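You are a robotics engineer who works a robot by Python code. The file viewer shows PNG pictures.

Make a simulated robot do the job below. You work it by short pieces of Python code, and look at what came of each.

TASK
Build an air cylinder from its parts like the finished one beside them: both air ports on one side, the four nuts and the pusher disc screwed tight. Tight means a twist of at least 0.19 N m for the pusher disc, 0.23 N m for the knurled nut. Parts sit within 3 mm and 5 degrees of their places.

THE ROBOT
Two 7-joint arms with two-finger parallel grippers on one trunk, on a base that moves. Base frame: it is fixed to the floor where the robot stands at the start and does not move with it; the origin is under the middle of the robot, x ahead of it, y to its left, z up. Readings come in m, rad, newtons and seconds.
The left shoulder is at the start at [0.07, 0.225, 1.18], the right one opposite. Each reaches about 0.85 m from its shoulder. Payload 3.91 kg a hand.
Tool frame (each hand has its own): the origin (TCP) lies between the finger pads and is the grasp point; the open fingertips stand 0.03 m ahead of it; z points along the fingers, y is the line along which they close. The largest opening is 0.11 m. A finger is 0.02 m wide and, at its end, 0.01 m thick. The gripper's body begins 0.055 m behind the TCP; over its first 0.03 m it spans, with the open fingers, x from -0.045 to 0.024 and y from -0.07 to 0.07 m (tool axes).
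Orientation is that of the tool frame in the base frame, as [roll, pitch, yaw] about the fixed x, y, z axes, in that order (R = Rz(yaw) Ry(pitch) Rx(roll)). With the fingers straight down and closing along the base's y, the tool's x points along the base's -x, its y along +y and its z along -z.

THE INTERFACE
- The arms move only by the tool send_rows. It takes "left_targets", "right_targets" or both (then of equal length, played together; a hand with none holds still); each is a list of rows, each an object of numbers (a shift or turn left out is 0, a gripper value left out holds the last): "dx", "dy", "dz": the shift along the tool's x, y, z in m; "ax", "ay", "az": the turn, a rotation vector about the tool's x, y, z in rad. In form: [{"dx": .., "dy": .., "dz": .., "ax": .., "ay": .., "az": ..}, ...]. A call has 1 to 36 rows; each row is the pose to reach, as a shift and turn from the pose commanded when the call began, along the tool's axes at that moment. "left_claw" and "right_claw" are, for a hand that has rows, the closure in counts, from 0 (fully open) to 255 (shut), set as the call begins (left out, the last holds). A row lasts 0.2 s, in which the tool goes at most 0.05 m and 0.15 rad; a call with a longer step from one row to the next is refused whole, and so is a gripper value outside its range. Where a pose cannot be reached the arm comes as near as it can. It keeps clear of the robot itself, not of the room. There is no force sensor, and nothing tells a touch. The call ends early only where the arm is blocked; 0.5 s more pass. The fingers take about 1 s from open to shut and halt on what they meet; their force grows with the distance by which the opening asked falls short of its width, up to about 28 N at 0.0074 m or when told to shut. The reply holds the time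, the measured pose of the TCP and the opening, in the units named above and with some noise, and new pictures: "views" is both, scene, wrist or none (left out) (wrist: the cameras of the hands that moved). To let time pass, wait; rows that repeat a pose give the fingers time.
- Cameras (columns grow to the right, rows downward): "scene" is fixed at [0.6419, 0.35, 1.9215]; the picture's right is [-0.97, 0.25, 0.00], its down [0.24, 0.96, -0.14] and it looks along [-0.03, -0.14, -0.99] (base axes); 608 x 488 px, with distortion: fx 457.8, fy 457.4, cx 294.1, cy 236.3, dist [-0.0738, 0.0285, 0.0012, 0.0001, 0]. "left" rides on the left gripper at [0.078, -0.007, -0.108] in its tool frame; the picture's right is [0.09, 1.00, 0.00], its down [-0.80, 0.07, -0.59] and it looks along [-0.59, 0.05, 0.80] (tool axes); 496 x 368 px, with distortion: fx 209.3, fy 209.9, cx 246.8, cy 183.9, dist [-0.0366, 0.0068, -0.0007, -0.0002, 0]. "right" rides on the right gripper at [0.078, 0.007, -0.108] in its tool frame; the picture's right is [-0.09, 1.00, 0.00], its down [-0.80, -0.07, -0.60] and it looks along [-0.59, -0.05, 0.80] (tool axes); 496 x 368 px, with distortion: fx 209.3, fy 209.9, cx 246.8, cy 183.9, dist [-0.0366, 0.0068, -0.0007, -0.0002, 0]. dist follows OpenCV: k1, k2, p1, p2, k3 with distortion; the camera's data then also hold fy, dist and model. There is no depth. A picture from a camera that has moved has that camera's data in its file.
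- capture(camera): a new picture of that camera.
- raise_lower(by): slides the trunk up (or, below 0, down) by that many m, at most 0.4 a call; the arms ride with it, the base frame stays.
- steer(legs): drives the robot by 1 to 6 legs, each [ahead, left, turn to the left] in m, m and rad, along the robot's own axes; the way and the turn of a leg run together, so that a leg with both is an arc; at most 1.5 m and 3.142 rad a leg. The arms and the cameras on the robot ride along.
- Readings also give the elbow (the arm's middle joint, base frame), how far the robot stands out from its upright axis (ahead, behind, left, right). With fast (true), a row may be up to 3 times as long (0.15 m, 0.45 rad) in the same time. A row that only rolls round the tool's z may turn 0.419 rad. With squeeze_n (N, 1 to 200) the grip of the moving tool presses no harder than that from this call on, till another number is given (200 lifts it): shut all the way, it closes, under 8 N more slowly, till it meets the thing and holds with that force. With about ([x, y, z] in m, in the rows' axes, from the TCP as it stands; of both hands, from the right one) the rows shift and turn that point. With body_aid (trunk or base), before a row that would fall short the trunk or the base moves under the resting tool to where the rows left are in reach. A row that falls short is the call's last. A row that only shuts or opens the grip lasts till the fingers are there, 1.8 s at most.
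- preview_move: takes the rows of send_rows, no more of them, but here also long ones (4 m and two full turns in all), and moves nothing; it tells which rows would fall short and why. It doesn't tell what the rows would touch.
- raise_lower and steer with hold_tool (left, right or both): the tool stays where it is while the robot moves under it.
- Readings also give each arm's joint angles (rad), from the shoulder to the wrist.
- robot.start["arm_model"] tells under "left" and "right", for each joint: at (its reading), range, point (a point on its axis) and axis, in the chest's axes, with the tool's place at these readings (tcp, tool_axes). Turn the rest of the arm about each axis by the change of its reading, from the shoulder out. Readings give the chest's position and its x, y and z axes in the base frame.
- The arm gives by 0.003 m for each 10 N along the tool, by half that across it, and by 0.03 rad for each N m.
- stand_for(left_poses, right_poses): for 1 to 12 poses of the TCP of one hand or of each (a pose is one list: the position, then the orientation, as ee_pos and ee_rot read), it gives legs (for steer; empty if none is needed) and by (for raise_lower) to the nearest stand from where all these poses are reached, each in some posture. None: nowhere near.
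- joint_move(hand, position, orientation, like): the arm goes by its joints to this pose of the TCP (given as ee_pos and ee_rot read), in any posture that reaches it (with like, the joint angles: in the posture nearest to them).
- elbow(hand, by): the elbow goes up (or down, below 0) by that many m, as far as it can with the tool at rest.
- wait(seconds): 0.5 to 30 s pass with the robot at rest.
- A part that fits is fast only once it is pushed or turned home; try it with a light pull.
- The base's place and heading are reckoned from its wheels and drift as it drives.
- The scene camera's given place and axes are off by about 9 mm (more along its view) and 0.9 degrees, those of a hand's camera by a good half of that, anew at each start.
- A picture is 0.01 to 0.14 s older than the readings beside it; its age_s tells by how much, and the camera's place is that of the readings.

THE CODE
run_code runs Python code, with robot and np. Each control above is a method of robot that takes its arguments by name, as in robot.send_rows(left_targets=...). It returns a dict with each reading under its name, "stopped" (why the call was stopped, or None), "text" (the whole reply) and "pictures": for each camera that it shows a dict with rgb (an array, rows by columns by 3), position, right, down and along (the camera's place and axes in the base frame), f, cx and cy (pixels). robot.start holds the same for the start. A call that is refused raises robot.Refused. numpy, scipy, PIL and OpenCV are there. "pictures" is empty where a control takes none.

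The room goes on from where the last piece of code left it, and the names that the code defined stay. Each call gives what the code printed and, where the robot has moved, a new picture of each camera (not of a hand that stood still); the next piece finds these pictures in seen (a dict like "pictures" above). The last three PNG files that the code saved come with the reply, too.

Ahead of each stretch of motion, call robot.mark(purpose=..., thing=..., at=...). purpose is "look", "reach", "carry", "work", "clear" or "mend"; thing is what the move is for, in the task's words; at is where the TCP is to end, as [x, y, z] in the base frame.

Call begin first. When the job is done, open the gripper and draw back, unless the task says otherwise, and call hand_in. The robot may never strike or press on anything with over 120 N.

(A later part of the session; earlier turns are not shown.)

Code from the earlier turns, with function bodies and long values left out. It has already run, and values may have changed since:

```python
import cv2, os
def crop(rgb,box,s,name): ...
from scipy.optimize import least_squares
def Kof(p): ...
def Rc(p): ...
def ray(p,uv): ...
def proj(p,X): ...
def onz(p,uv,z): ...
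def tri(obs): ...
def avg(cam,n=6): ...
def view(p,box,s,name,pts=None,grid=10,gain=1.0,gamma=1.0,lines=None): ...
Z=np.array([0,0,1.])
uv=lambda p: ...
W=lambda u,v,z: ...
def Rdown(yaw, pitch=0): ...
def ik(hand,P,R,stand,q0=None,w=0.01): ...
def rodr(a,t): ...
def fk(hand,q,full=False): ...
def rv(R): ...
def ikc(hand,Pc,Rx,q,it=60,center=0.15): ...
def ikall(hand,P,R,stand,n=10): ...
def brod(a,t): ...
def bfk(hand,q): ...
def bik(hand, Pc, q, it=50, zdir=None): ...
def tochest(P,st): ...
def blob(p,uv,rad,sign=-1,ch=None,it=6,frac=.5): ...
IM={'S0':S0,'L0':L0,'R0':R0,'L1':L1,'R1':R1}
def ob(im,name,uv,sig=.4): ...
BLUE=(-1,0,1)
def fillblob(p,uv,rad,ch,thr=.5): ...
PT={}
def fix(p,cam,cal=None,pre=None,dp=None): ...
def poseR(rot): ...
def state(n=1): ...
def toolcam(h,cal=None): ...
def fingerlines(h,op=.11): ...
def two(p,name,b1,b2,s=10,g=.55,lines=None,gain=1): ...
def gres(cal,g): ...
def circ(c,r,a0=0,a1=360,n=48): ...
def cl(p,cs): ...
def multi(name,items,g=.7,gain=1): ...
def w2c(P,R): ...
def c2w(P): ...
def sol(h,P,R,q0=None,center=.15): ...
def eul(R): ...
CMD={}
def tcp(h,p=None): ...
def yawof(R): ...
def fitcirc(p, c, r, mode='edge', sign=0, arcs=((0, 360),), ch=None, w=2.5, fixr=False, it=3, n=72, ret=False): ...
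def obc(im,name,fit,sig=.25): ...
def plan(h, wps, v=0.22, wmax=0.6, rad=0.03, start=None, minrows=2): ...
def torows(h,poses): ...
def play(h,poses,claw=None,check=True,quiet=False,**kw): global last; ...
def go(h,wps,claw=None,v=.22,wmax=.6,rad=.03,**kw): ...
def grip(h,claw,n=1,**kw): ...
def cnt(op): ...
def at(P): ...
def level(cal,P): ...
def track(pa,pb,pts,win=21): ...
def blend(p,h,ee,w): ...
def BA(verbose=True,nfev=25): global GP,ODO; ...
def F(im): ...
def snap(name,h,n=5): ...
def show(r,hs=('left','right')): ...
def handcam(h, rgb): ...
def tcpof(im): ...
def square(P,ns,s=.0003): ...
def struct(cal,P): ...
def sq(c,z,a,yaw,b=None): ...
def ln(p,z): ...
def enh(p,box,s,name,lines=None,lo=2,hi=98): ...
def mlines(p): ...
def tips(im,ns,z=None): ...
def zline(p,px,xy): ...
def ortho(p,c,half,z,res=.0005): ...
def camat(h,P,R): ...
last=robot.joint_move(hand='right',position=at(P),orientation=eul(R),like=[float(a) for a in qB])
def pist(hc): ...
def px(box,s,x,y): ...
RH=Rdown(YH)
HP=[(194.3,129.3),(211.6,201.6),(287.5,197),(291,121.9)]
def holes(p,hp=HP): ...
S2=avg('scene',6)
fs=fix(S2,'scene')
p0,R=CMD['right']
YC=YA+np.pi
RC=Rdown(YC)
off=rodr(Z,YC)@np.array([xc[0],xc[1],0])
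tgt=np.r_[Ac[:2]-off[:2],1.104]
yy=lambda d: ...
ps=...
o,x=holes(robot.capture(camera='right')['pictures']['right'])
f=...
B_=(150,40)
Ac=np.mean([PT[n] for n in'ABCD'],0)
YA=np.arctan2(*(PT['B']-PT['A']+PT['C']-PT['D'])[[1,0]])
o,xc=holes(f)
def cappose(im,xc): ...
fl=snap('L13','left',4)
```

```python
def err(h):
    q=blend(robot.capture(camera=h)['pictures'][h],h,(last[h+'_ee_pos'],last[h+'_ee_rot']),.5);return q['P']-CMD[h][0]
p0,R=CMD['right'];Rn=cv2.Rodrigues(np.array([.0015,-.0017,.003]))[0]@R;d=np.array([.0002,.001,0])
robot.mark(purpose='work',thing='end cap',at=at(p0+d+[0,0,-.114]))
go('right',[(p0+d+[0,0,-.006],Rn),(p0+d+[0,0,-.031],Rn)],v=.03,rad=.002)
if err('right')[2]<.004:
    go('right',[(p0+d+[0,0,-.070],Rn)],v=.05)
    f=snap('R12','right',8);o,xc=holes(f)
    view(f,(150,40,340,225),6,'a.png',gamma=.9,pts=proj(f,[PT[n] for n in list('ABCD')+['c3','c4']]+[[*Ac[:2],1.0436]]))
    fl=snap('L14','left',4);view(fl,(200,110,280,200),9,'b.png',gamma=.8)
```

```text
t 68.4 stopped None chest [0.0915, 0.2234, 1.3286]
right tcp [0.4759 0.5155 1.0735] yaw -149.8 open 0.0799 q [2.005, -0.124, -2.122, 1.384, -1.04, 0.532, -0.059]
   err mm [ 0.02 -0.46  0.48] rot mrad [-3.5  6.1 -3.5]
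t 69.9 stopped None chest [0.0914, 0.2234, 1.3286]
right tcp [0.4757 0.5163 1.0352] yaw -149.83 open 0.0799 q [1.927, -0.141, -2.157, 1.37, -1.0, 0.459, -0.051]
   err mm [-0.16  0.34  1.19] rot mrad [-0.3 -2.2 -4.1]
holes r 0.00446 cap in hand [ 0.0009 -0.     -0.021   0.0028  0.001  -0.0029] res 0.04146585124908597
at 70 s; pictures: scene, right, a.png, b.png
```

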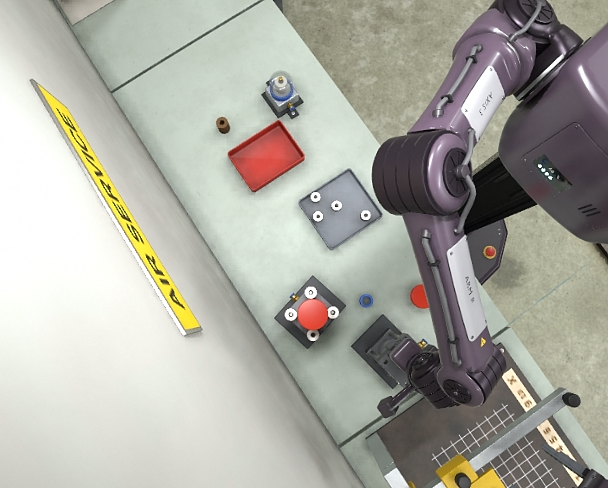

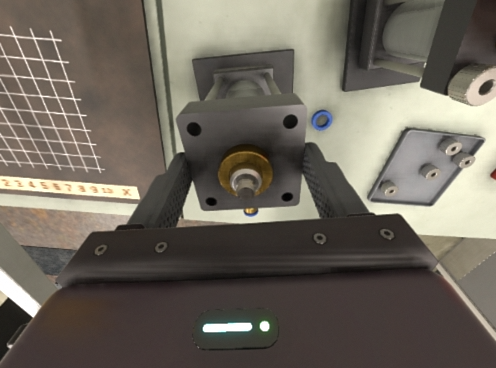

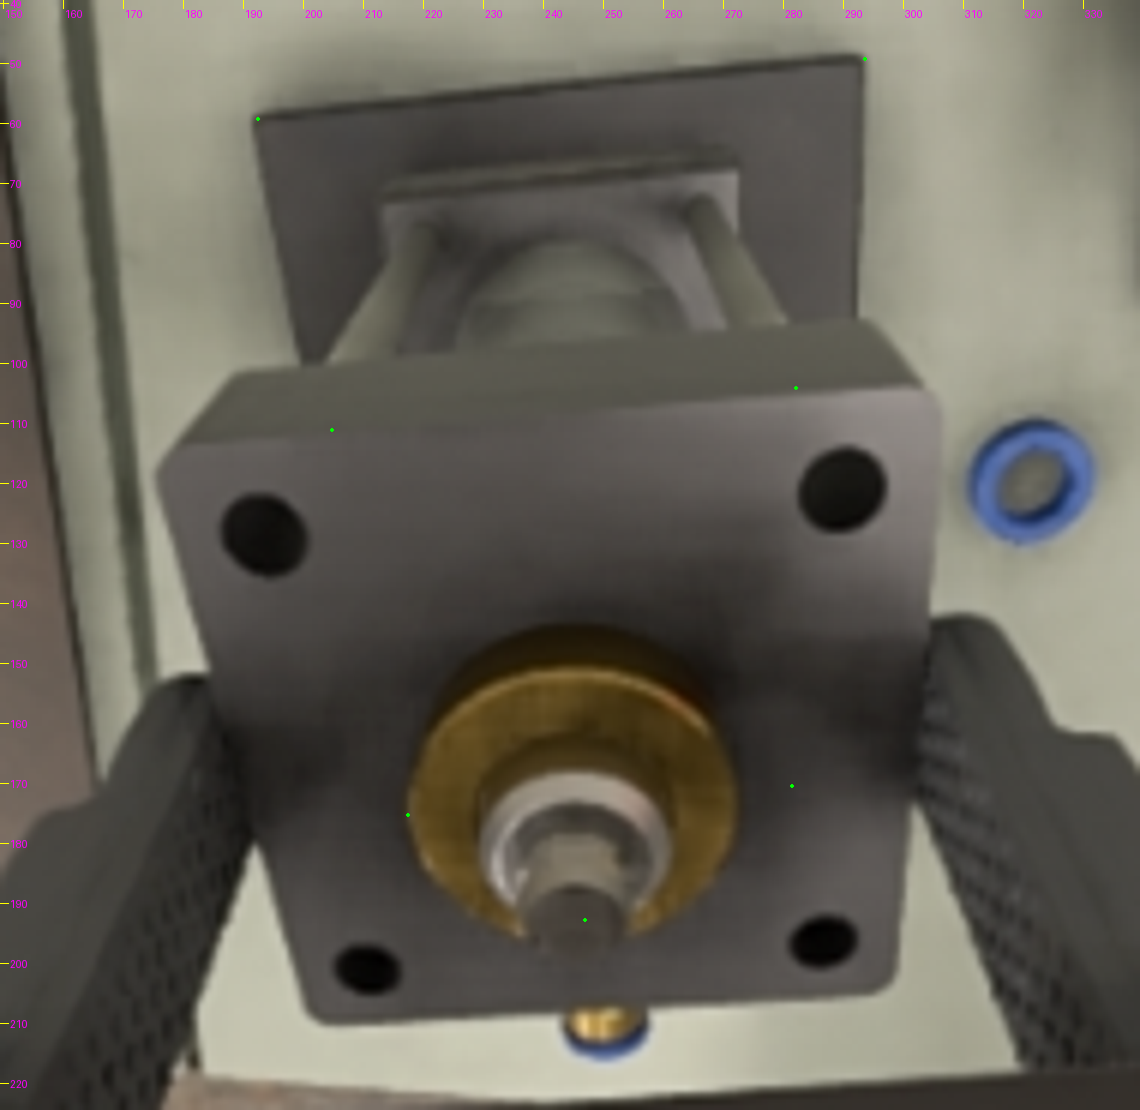

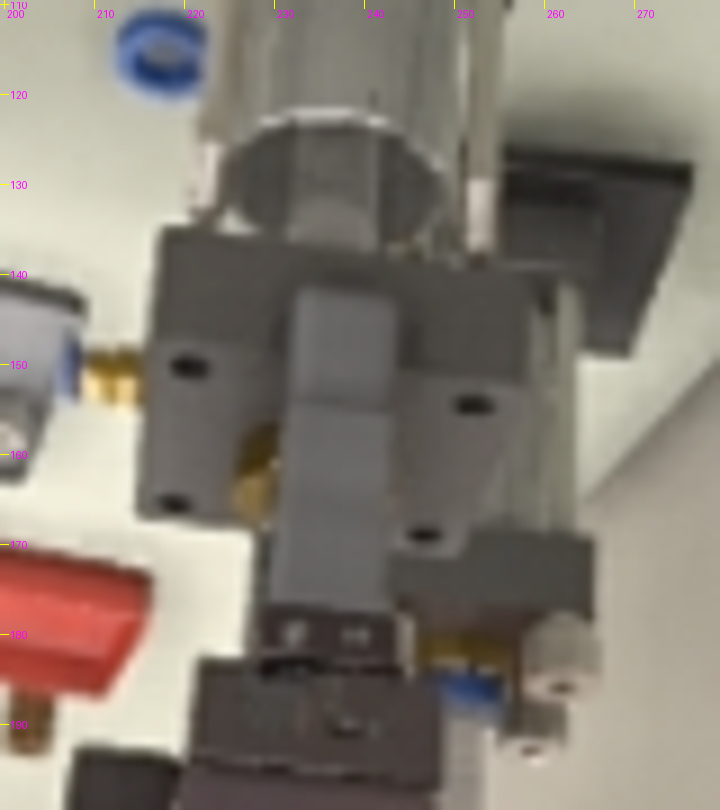

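```python
for n,a in dict(c4=(252,118),c3=(864,57)).items(): ob('R12',n,px(B_,6,*a),.7)
ob('R12','ring',fillblob(f,proj(f,PT['ring'])[0],15,BLUE),.35)
for n in('n1','n2','n3','n4','m2'):
    g_=proj(f,PT[n])[0];o=blob(f,g_,3.5 if n[0]=='n' else 7.5);print(n,o,np.array(o)-g_);ob('R12',n,o,.35)
sd=BA(['R11','R12']);Ac=np.mean([PT[n] for n in'ABCD'],0);YA=np.arctan2(*(PT['B']-PT['A']+PT['C']-PT['D'])[[1,0]])
u_,Rk=cappose('R12',xc)
ye=np.arctan2(-Rk[1,0],-Rk[0,0])-YA
p0,R=CMD['right'];Rn=rodr(Z,-ye*.8)@R;d=np.r_[(Ac-u_)[:2]*.7,0];print(d,ye)
if np.linalg.norm(d)<.0015 and abs(ye)<.02:
    go('right',[(p0+d+[0,0,-.004],Rn),(p0+d+[0,0,-.017],Rn)],v=.025,rad=.002)
    if err('right')[2]<.004:
        go('right',[(p0+d+[0,0,-.0485],Rn)],v=.04)
f=snap('R13','right',8);o,xc=holes(f)
view(f,(150,40,340,235),6,'a.png',gamma=.9)
fl=snap('L15','left',4);view(fl,(200,100,280,190),9,'b.png',gamma=.8)
```

```text
n1 (466.81, 161.96) [0.4088 1.1728]
n2 (453.11, 148.54) [0.2148 1.1823]
n3 (432.89, 174.29) [0.1454 1.2226]
n4 (391.05, 190.98) [-0.0615  0.8819]
m2 (485.38, 87.21) [1.0544 1.4179]
scene [-0.0027  0.0058 -0.0047  0.0041 -0.0173 -0.0039] sd [0.0027 0.0027 0.0014 0.0025 0.0024 0.0011]
left [ 0.0017  0.0051  0.0002  0.0018  0.0082 -0.0029] sd [0.0001 0.0006 0.0009 0.0012 0.001  0.0008]
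right [ 0.0001 -0.0006  0.0039  0.0029  0.0067 -0.0018] sd [0.0002 0.0006 0.0009 0.0009 0.0008 0.0007]
cost 64.1 362 grip rms 0.52
R11 rms 0.12 [-0.1 -0.4 -0.1 -0.8  0.2  0.4] {}
R12 rms 0.27 [ 0.2 -0.1 -0.9  0.6 -0.2  1.1] {}
cap underside [0.4754 0.5158 0.9833] off mm [0.25 0.93 6.77] up [-0.0064  0.0002  1.    ] yaw err deg -0.24
[-0.0002 -0.0006  0.    ] -0.004205828433442527
t 71.4 stopped None chest [0.0913, 0.2234, 1.3286]
right tcp [0.4753 0.5154 1.0175] yaw -149.32 open 0.0799 q [1.892, -0.152, -2.178, 1.353, -0.983, 0.438, -0.061]
   err mm [-0.42 -0.    0.48] rot mrad [-0.6 -1.2  1.5]
t 73.1 stopped None chest [0.0891, 0.2212, 1.3263]
right tcp [0.4756 0.5149 0.9902] yaw -149.38 open 0.0799 q [1.817, -0.157, -2.18, 1.309, -0.988, 0.386, -0.089]
   err mm [-0.12 -0.44  4.66] rot mrad [ 2.8 -2.4  0.5]
holes r 0.00477 cap in hand [ 0.0007  0.0002 -0.0197  0.0219  0.0121  0.0046] res 0.9396642368099606
at 73 s; pictures: scene, right, a.png, b.png
```

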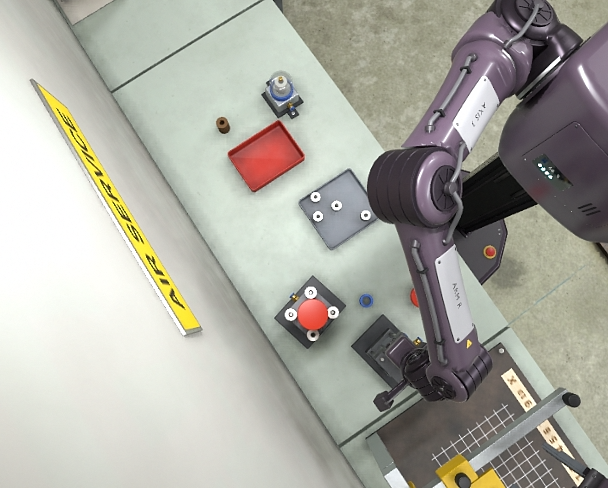

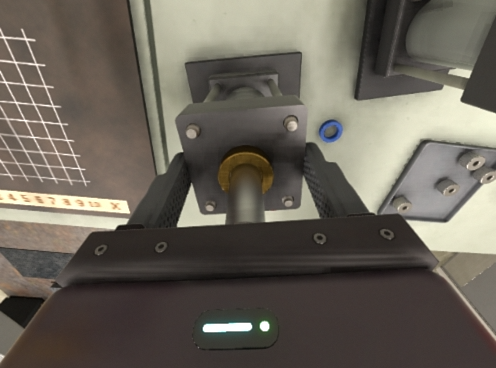

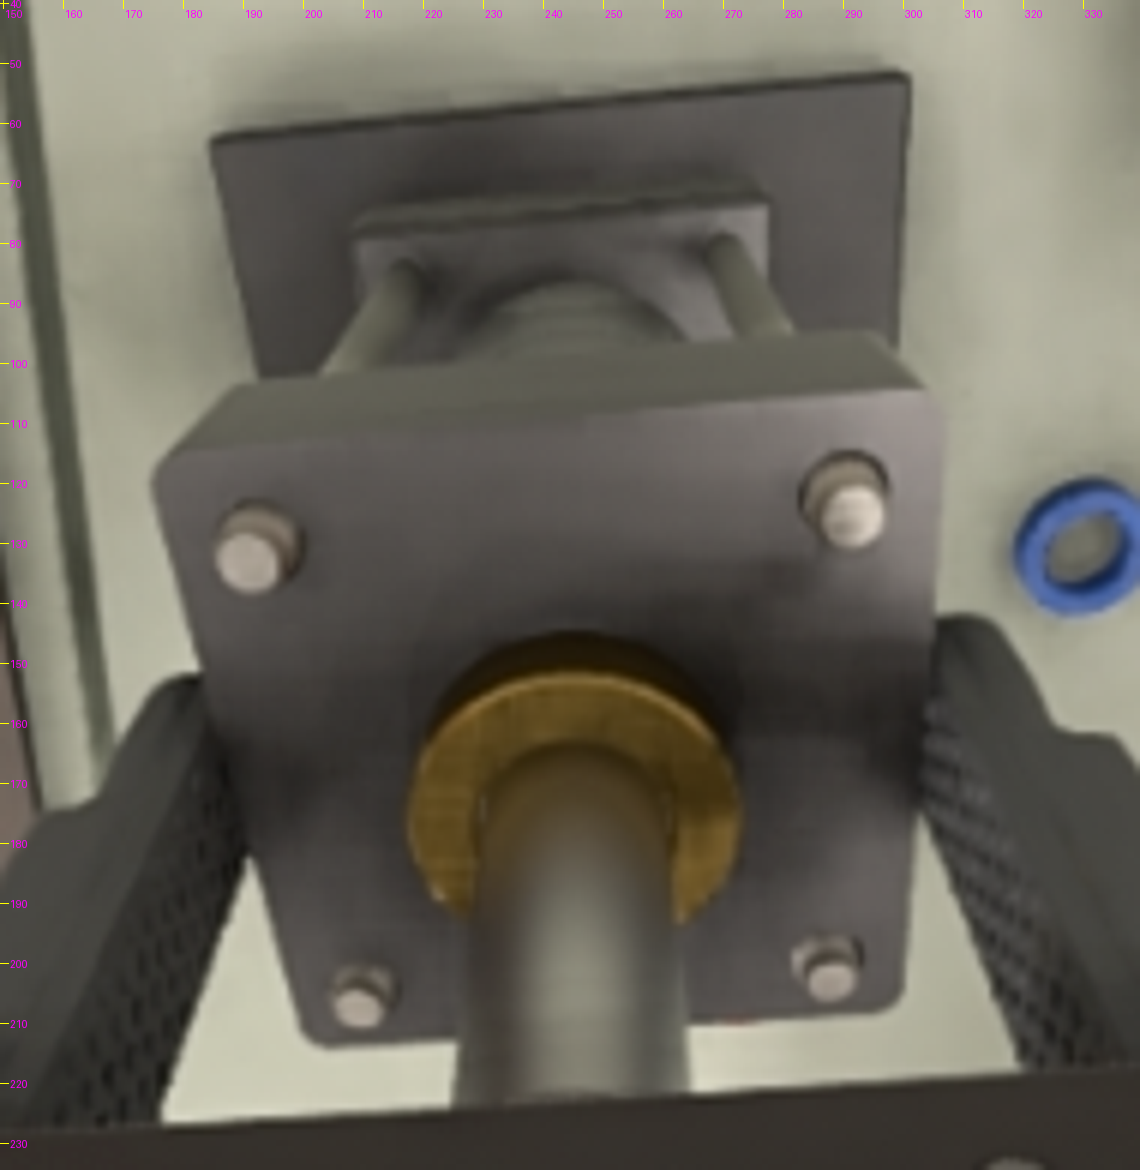

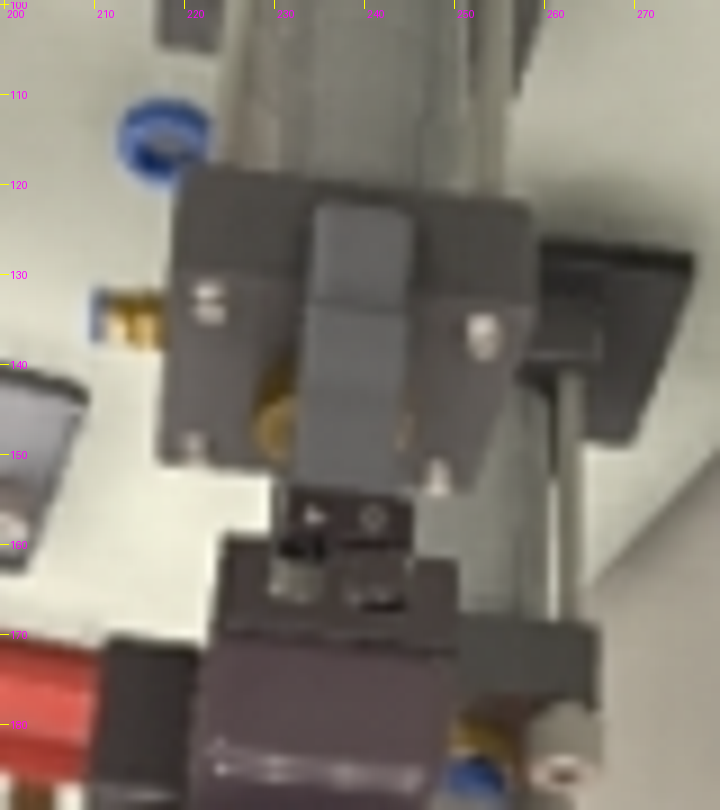

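```python
for n,a in dict(C=(249,562),B=(853,516),A=(829,977),D=(360,1004)).items():
    ft=fitcirc(f,onz(f,px(B_,6,*a),PT[n][2]),.003,'edge',-1,w=1.5);print(n,ft,proj(f,ft[0])[0],px(B_,6,*a));ob('R13',n,(proj(f,ft[0])[0]+px(B_,6,*a))/2,.3)
for n,a in dict(c4=(209,146),c3=(911,76)).items(): ob('R13',n,px(B_,6,*a),.7)
ob('R13','ring',fillblob(f,proj(f,PT['ring'])[0],16,BLUE),.35)
for n in('n1','n2','n3','n4'):
    g_=proj(f,PT[n])[0];o=blob(f,g_,4);ob('R13',n,o,.35)
sd=BA(['R12','R13']);Ac=np.mean([PT[n] for n in'ABCD'],0);YA=np.arctan2(*(PT['B']-PT['A']+PT['C']-PT['D'])[[1,0]]);print(Ac,tcpof('R13')[0],np.linalg.norm(PT['A']-PT['B']))
f=F('R13');f12=F('R12')
def rsq(c,z,a,yaw,rr=.004):
    pts=[]
    for k,(sx,sy) in enumerate([(1,1),(-1,1),(-1,-1),(1,-1)]):
        for t in np.radians(np.linspace(0,90,5)+90*k): pts.append([sx*(a-rr)+rr*np.cos(t),sy*(a-rr)+rr*np.sin(t),0])
    pts.append(pts[0]);return np.array(pts)@rodr(Z,yaw).T+np.r_[c[:2],z]
view(f,(165,85,320,225),8,'a.png',gamma=.7,lines=[proj(f,rsq(Ac,z,.04,YA)) for z in(.9395,.9695)]+cl(f,[(*PT[n][:2],.9695,.0045) for n in'ABCD']+[(*Ac[:2],.9795,.018)]))
Mc=np.mean([PT[n] for n in('m1','m2','m3','m4')],0);YM=np.arctan2(*(PT['m4']-PT['m1']+PT['m3']-PT['m2'])[[1,0]]);f8=F('R7');print(Mc)
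view(f8,(0,20,150,160),8,'b.png',gamma=.7,lines=[proj(f8,rsq(Mc,z,.04,YM)) for z in(.9395,.9695)]+cl(f8,[(*PT[n][:2],z,.0125) for n in('m2','m3') for z in(.9695,Mc[2])]))
```

```text
C (array([0.4854, 0.5557, 0.9766]), 0.00298, 0.06, 72) [190.8743 133.4651] (191.0, 133.16666666666669)
B (array([0.5158, 0.5039, 0.9764]), 0.00295, 0.06, 72) [291.754  125.7762] (291.66666666666663, 125.5)
A (array([0.464 , 0.4734, 0.9765]), 0.00293, 0.1, 72) [288.1271 203.2103] (287.66666666666663, 202.33333333333334)
D (array([0.4338, 0.5253, 0.9765]), 0.00296, 0.06, 72) [209.2756 207.807 ] (209.5, 206.83333333333334)
scene [-0.0029  0.0062 -0.0047  0.0045 -0.017  -0.0039] sd [0.0027 0.0027 0.0014 0.0024 0.0024 0.0011]
left [ 0.0017  0.0051  0.0002  0.0019  0.008  -0.003 ] sd [0.0001 0.0006 0.0009 0.0012 0.0009 0.0008]
right [ 0.0002 -0.0005  0.0038  0.003   0.0065 -0.0019] sd [0.0002 0.0006 0.0009 0.0009 0.0008 0.0007]
cost 67.5 384 grip rms 0.52
R12 rms 0.3 [ 0.1 -0.2 -0.8  0.3 -0.1  1.2] {}
R13 rms 0.22 [ 0.2  0.  -0.1  1.1 -0.1  0.1] {'c4': [-0.1, -0.9]}
[0.4752 0.5149 0.9764] [0.4757 0.515  0.99  ] 0.059716378726280904
[0.6321 0.3798 0.9897]
at 73 s; pictures: a.png, b.png
```

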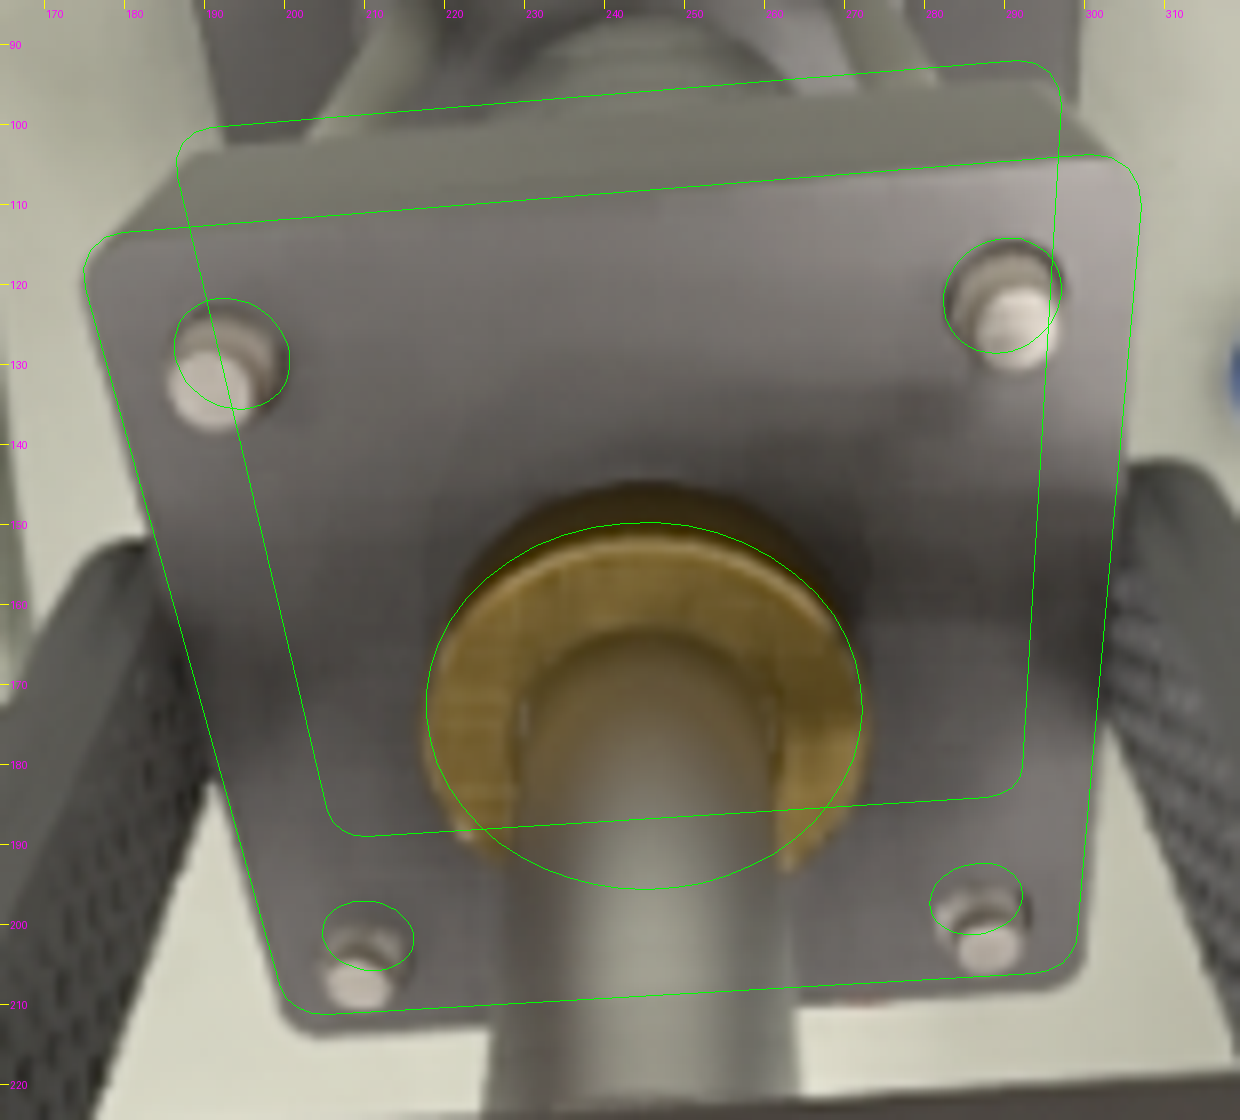

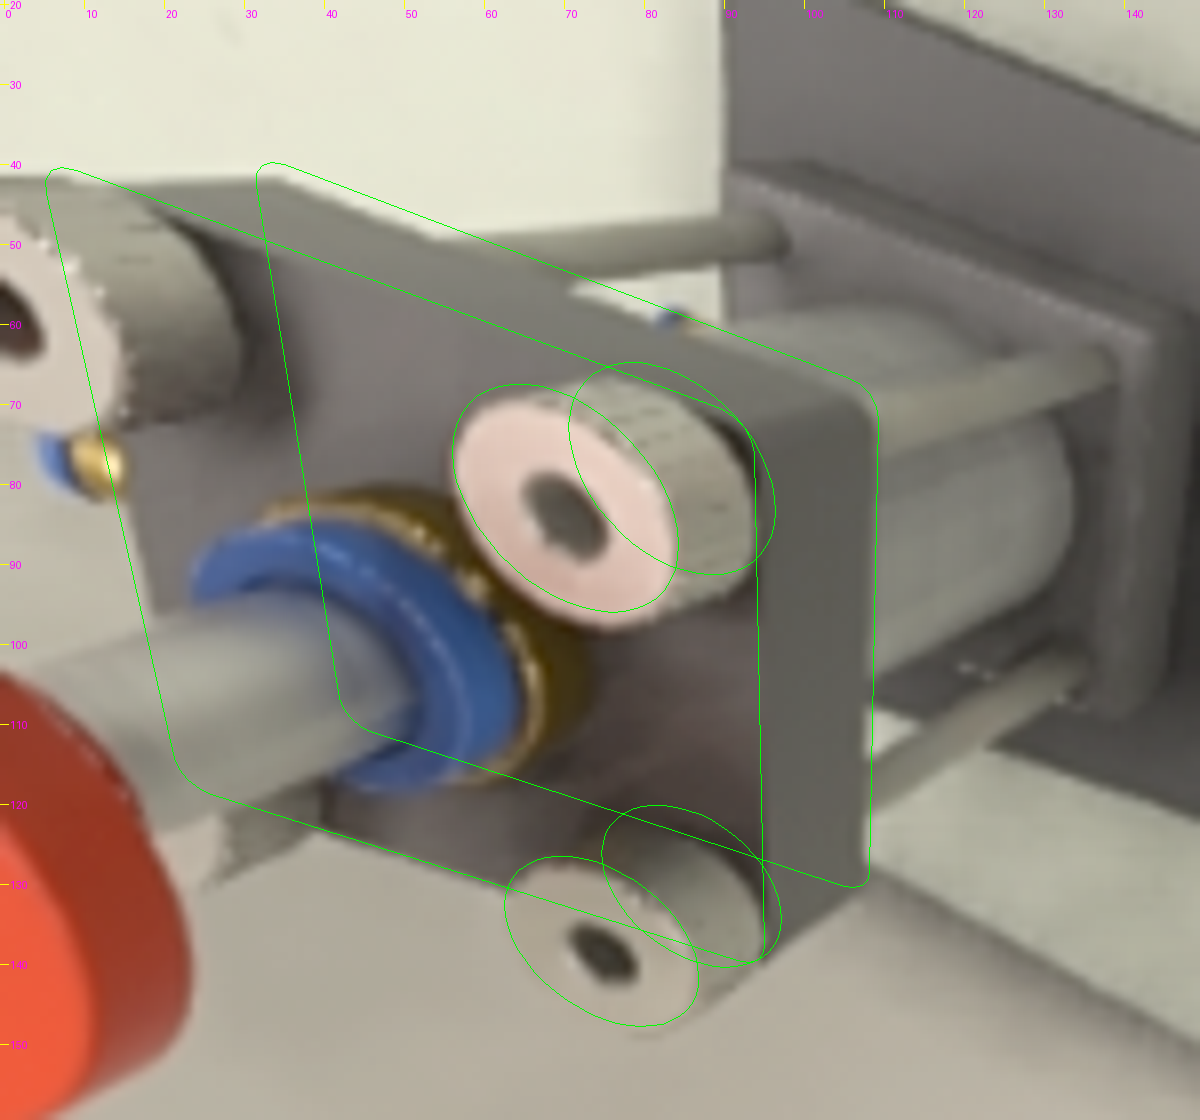

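```python
def edgeoff(p,X,T,w=3,sign=None):
    g=p['rgb'].astype(np.float32).mean(2);q=proj(p,X);t=proj(p,X+1e-4*T)-q;t/=np.linalg.norm(t,axis=1)[:,None];nn=np.stack([t[:,1],-t[:,0]],1)
    s=np.arange(-w-1,w+1.01,.1);prof=0
    for o in(-1,0,1):
        XY=q[:,None]+nn[:,None]*s[None,:,None]+o*t[:,None];prof=prof+cv2.remap(g,XY[...,0].astype(np.float32),XY[...,1].astype(np.float32),cv2.INTER_CUBIC)/3
    d=prof[:,16:-4]-prof[:,4:-16];ss=s[10:-10]
    if sign is None: j=abs(d).argmax(1);sign=np.sign(d[np.arange(len(d)),j])
    d=d*sign[:,None];j=d.argmax(1);st=d.max(1);wt=np.clip(d-.6*st[:,None],0,None)*(abs(ss[None]-ss[j][:,None])<1);off=(wt*ss).sum(1)/np.maximum(wt.sum(1),1e-9)
    return q+nn*off[:,None],nn,off,st,sign
def seg(a,b_,n): a,b_=np.array(a,float),np.array(b_,float);return a+(b_-a)*np.linspace(0,1,n)[:,None],np.tile((b_-a)/np.linalg.norm(b_-a),(n,1))
def arc(c,r,a0,a1,n): a=np.radians(np.linspace(a0,a1,n));return np.array(c)+r*np.stack([np.cos(a),np.sin(a),0*a],1),np.stack([-np.sin(a),np.cos(a),0*a],1)
parts={'nearbot':seg([-.04,-.035,-.03],[-.04,.035,-.03],14),'neartop':seg([-.04,-.03,0],[-.04,.035,0],14),'farL':seg([.04,-.034,0],[.04,-.02,0],5),'farR':seg([.04,.018,0],[.04,.034,0],5),'left':seg([-.034,-.04,0],[-.018,-.04,0],5),'left2':seg([.02,-.04,0],[.034,-.04,0],5),'right':seg([-.034,.04,0],[-.018,.04,0],5),'right2':seg([.02,.04,0],[.034,.04,0],5),'bush':arc([0,0,.01],.018,70,290,16)}
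Xm=np.concatenate([v[0] for v in parts.values()]);Tm=np.concatenate([v[1] for v in parts.values()]);lab=np.concatenate([[k]*len(v[0]) for k,v in parts.items()])
h12=handcam('right',IM['R12']);_,x12=holes(IM['R12']);tf=lambda x:(Xm@cv2.Rodrigues(x[3:].copy())[0].T+x[:3],Tm@cv2.Rodrigues(x[3:].copy())[0].T)
E0,n0,off0,st0,sg0=edgeoff(h12,*tf(x12),w=2)
print({k:np.median(off0[lab==k]).round(2) for k in parts})
def capfit(im,x0):
    h=handcam('right',IM[im]);x=x0.copy()
    for w in(4,2,1.5):
        E,nn,off,st,_=edgeoff(h,*tf(x),w=w,sign=sg0);ok=(st>2)&(st0>2)
        s=least_squares(lambda y:(((E-proj(h,tf(y)[0]))*nn).sum(1)-off0)[ok],x,x_scale=[.001]*3+[.02]*3,loss='cauchy',f_scale=.2);x=s.x
    print(im,x,np.median(abs(s.fun)),ok.sum());return x
x13=capfit('R13',x12+[0,0,.0015,0,-.02,0]);cappose('R13',x13)
```

```text
holes r 0.00447 cap in hand [ 0.0008  0.     -0.0209  0.0027  0.0011 -0.0027] res 0.040862871363970044
{'nearbot': np.float64(-0.73), 'neartop': np.float64(-0.04), 'farL': np.float64(0.28), 'farR': np.float64(-0.02), 'left': np.float64(0.17), 'left2': np.float64(0.18), 'right': np.float64(0.12), 'right2': np.float64(-0.08), 'bush': np.float64(0.43)}
R13 [ 0.0008  0.0001 -0.0182 -0.0058 -0.0322 -0.0016] 0.11172489692532832 66
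cap underside [0.4744 0.5145 0.9418] off mm [ -0.75  -0.39 -34.67] up [0.0265 0.006  0.9996] yaw err deg 0.2
at 73 s; pictures: none, as the robot has not moved
```

```python
p0,R=CMD['right'];p1=p0+[0,0,.0042];p2=p1+[0,0,.019]
robot.mark(purpose='work',thing='end cap',at=at(p2))
play('right',[(p1,R)],quiet=True,check=False)
play('right',[(p1,R),(p1,R),(p1+[0,0,.006],R),(p1+[0,0,.014],R),(p2,R)],claw=cnt(.088))
f=snap('R14','right',8)
def tipobs(im,ns='ABCD',w=2.5):
    f=F(im)
    for n in ns:
        ft=fitcirc(f,PT[n],.003,'edge',-1,w=w,fixr=True);q=proj(f,ft[0])[0];print(n,ft[2:],(q-proj(f,PT[n])[0]).round(1),end='; ')
        if ft[2]<.25: ob(im,n,q,.3)
    print()
tipobs('R14')
view(f,(165,75,320,215),8,'a.png',gamma=.7,lines=[proj(f,rsq(Ac,z,.04,YA)) for z in(.9395,.9677)]+cl(f,[(*PT[n],.003) for n in'ABCD']+[(*Ac[:2],.9777,.018)]))
```

```text
t 75.4 stopped None chest [0.09, 0.2225, 1.3254]
right tcp [0.4749 0.5159 1.0083] yaw -149.34 open 0.0878 q [1.855, -0.145, -2.154, 1.333, -1.016, 0.407, -0.089]
   err mm [-0.85  0.58 -0.39] rot mrad [-1.1 -0.5  1.2]
A (0.12, 72) [-1.4  0.8]; B (0.07, 72) [-1.7  0.9]; C (0.06, 72) [-1.5  0.9]; D (0.08, 63) [-1.2  0.8];
at 75 s; pictures: scene, right, a.png
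```

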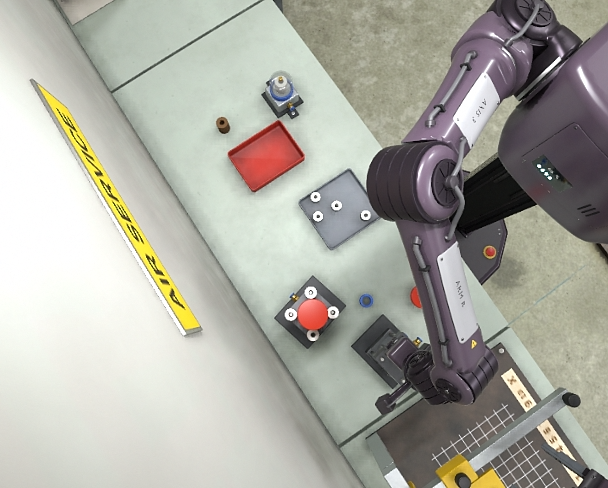

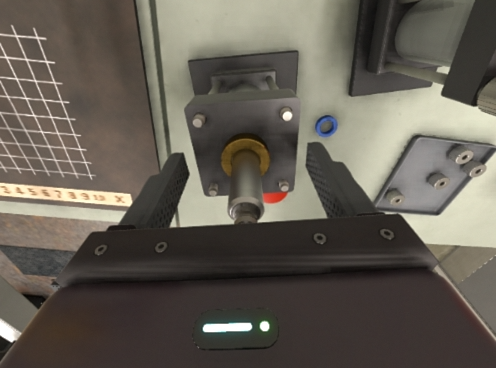

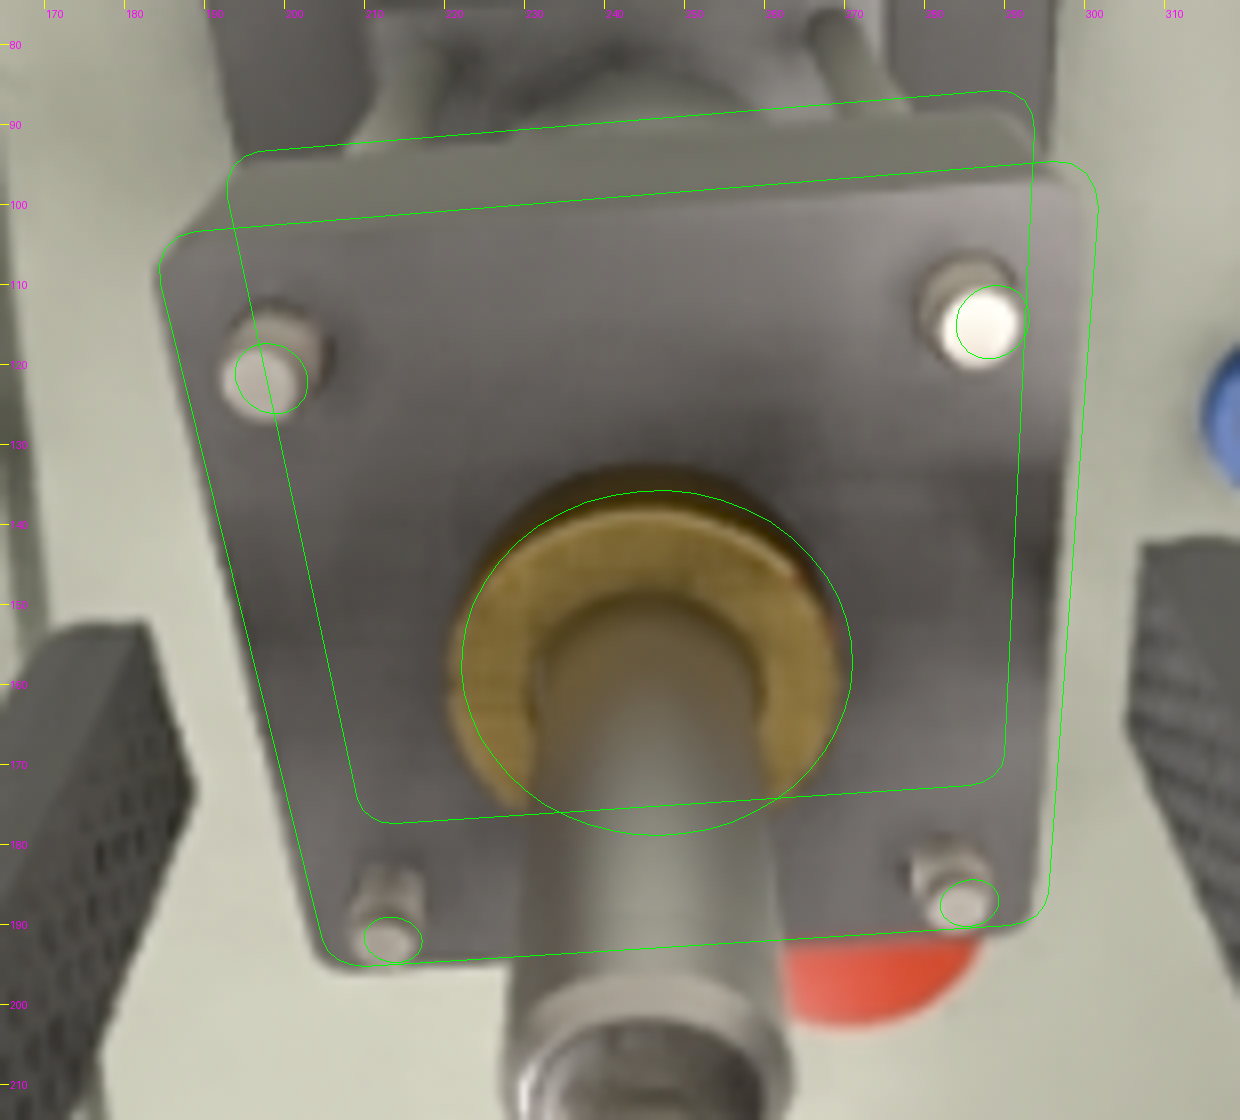

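```python
ob('R14','ring',fillblob(f,proj(f,PT['ring'])[0],16,BLUE),.35)
for n in('n1','n2','n3','n4'): ob('R14',n,blob(f,proj(f,PT[n])[0],4),.35)
sd=BA(['R13','R14']);Ac=np.mean([PT[n] for n in'ABCD'],0);YA=np.arctan2(*(PT['B']-PT['A']+PT['C']-PT['D'])[[1,0]]);print(Ac)
P,Rr=tcpof('R14');x0=np.r_[np.diag([-1.,1,-1])@Rr.T@(np.r_[Ac[:2],.968]-P),0,0,0]
x14=capfit('R14',x0);u_,Rk=cappose('R14',x14);print('top',u_[2]+.03)
# same fit on the finished one, from R7
f7=F('R7')
for n in('m2','m3'): ob('R7',n,blob(f7,proj(f7,PT[n])[0]+[0,2],8),.4)
tipobs('R7','AD');ob('R7','ring',fillblob(f7,proj(f7,PT['ring'])[0],17,BLUE),.4);sd=BA(['R7']);f7=F('R7')
Mc=np.mean([PT[n] for n in('m1','m2','m3','m4')],0);YM=np.arctan2(*(PT['m4']-PT['m1']+PT['m3']-PT['m2'])[[1,0]]);print(Mc)
view(f7,(0,20,150,160),8,'b.png',gamma=.6,lines=[proj(f7,rsq(Mc,z,.04,YM)) for z in(.9395,.968)]+cl(f7,[(*Mc[:2],.978,.018),(*Mc[:2],.986,.016),(*Mc[:2],1.054,.03)]))
```

```text
scene [-0.0029  0.0063 -0.0048  0.0046 -0.0169 -0.0039] sd [0.0027 0.0027 0.0014 0.0024 0.0024 0.0011]
left [ 0.0017  0.0052  0.0001  0.002   0.0081 -0.003 ] sd [0.0001 0.0006 0.0009 0.0012 0.0009 0.0008]
right [ 0.0002 -0.0005  0.0037  0.003   0.0066 -0.002 ] sd [0.0001 0.0006 0.0009 0.0009 0.0008 0.0007]
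cost 70.4 402 grip rms 0.53
R13 rms 0.22 [ 0.   0.1 -0.1  1.1  0.  -0.1] {'c4': [-0.1, -0.9]}
R14 rms 0.08 [ 0.7 -0.6 -0.2 -0.  -0.5  0.8] {}
[0.4751 0.5149 0.9765]
R14 [ 0.0013 -0.0001 -0.0404 -0.0061 -0.0026 -0.016 ] 0.14550812078360417 62
cap underside [0.4745 0.5149 0.9377] off mm [ -0.58  -0.06 -38.87] up [ 0.0026 -0.0043  1.    ] yaw err deg -0.58
top 0.9676782977201097
A (0.06, 72) [-0.4  1.6]; D (0.21, 72) [-0.5  1.4]; 
scene [-0.0029  0.0065 -0.0049  0.0048 -0.017  -0.0037] sd [0.0027 0.0027 0.0014 0.0024 0.0024 0.0011]
left [ 0.0017  0.0052 -0.      0.0019  0.008  -0.003 ] sd [0.0001 0.0006 0.0009 0.0012 0.0009 0.0008]
right [ 0.0002 -0.0005  0.0036  0.0031  0.0065 -0.0019] sd [0.0001 0.0006 0.0009 0.0009 0.0007 0.0007]
cost 73.3 412 grip rms 0.55
R7 rms 0.1 [-0.8 -0.6 -0.2 -0.4  0.5 -0.1] {}
[0.6321 0.3799 0.9899]
at 75 s; pictures: b.png
```

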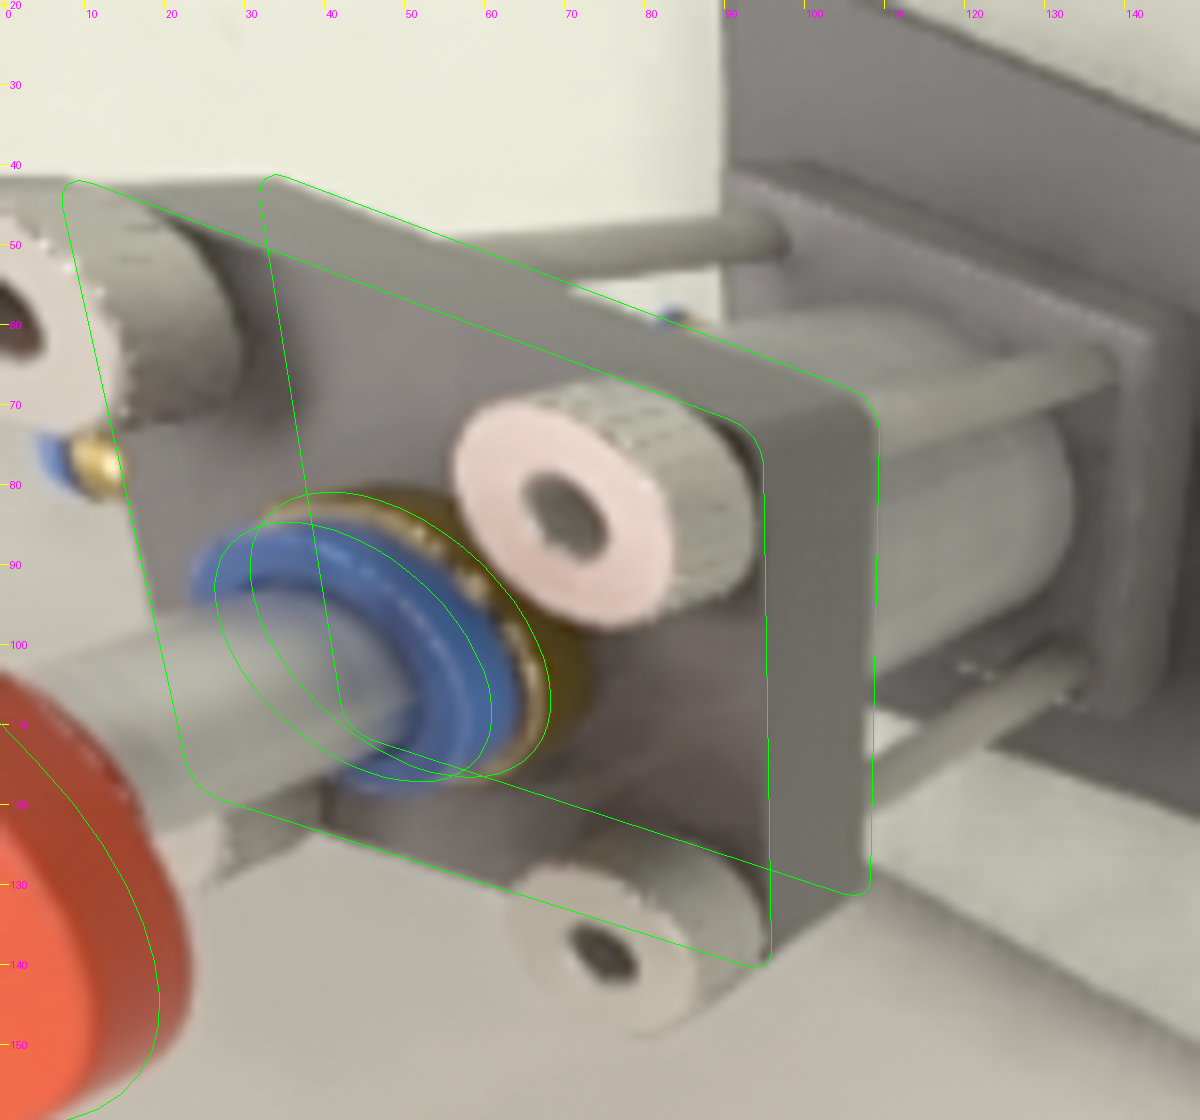

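```python
c=toolcam('right')
def onx(px_,x=.01):
    o,d=ray(c,px_);return (o+d*(x-o[0])/d[0])
def fl_(op,x):
    L=[]
    for s in(-1,1):
        for t in(0,.01,.015,.02,.025): L.append(proj(c,[[x,s*(op/2+t),z] for z in(.03,0,-.02,-.04,-.055)]))
        for z in(.03,.02,.01,0,-.01,-.02,-.03,-.04): L.append(proj(c,[[x,s*op/2,z],[x,s*(op/2+.025),z]]))
    return L
view(IM['R5'],(180,138,310,230),9,'a.png',gamma=.55,lines=fl_(.0196,.01))
view(IM['R5'],(180,138,310,230),9,'b.png',gamma=.55)
two(IM['R1'],'c.png',(85,145,185,235),(310,130,410,220),s=7,g=.55,lines=fl_(.11,.01))
```

```text
at 75 s; pictures: a.png, b.png, c.png
```

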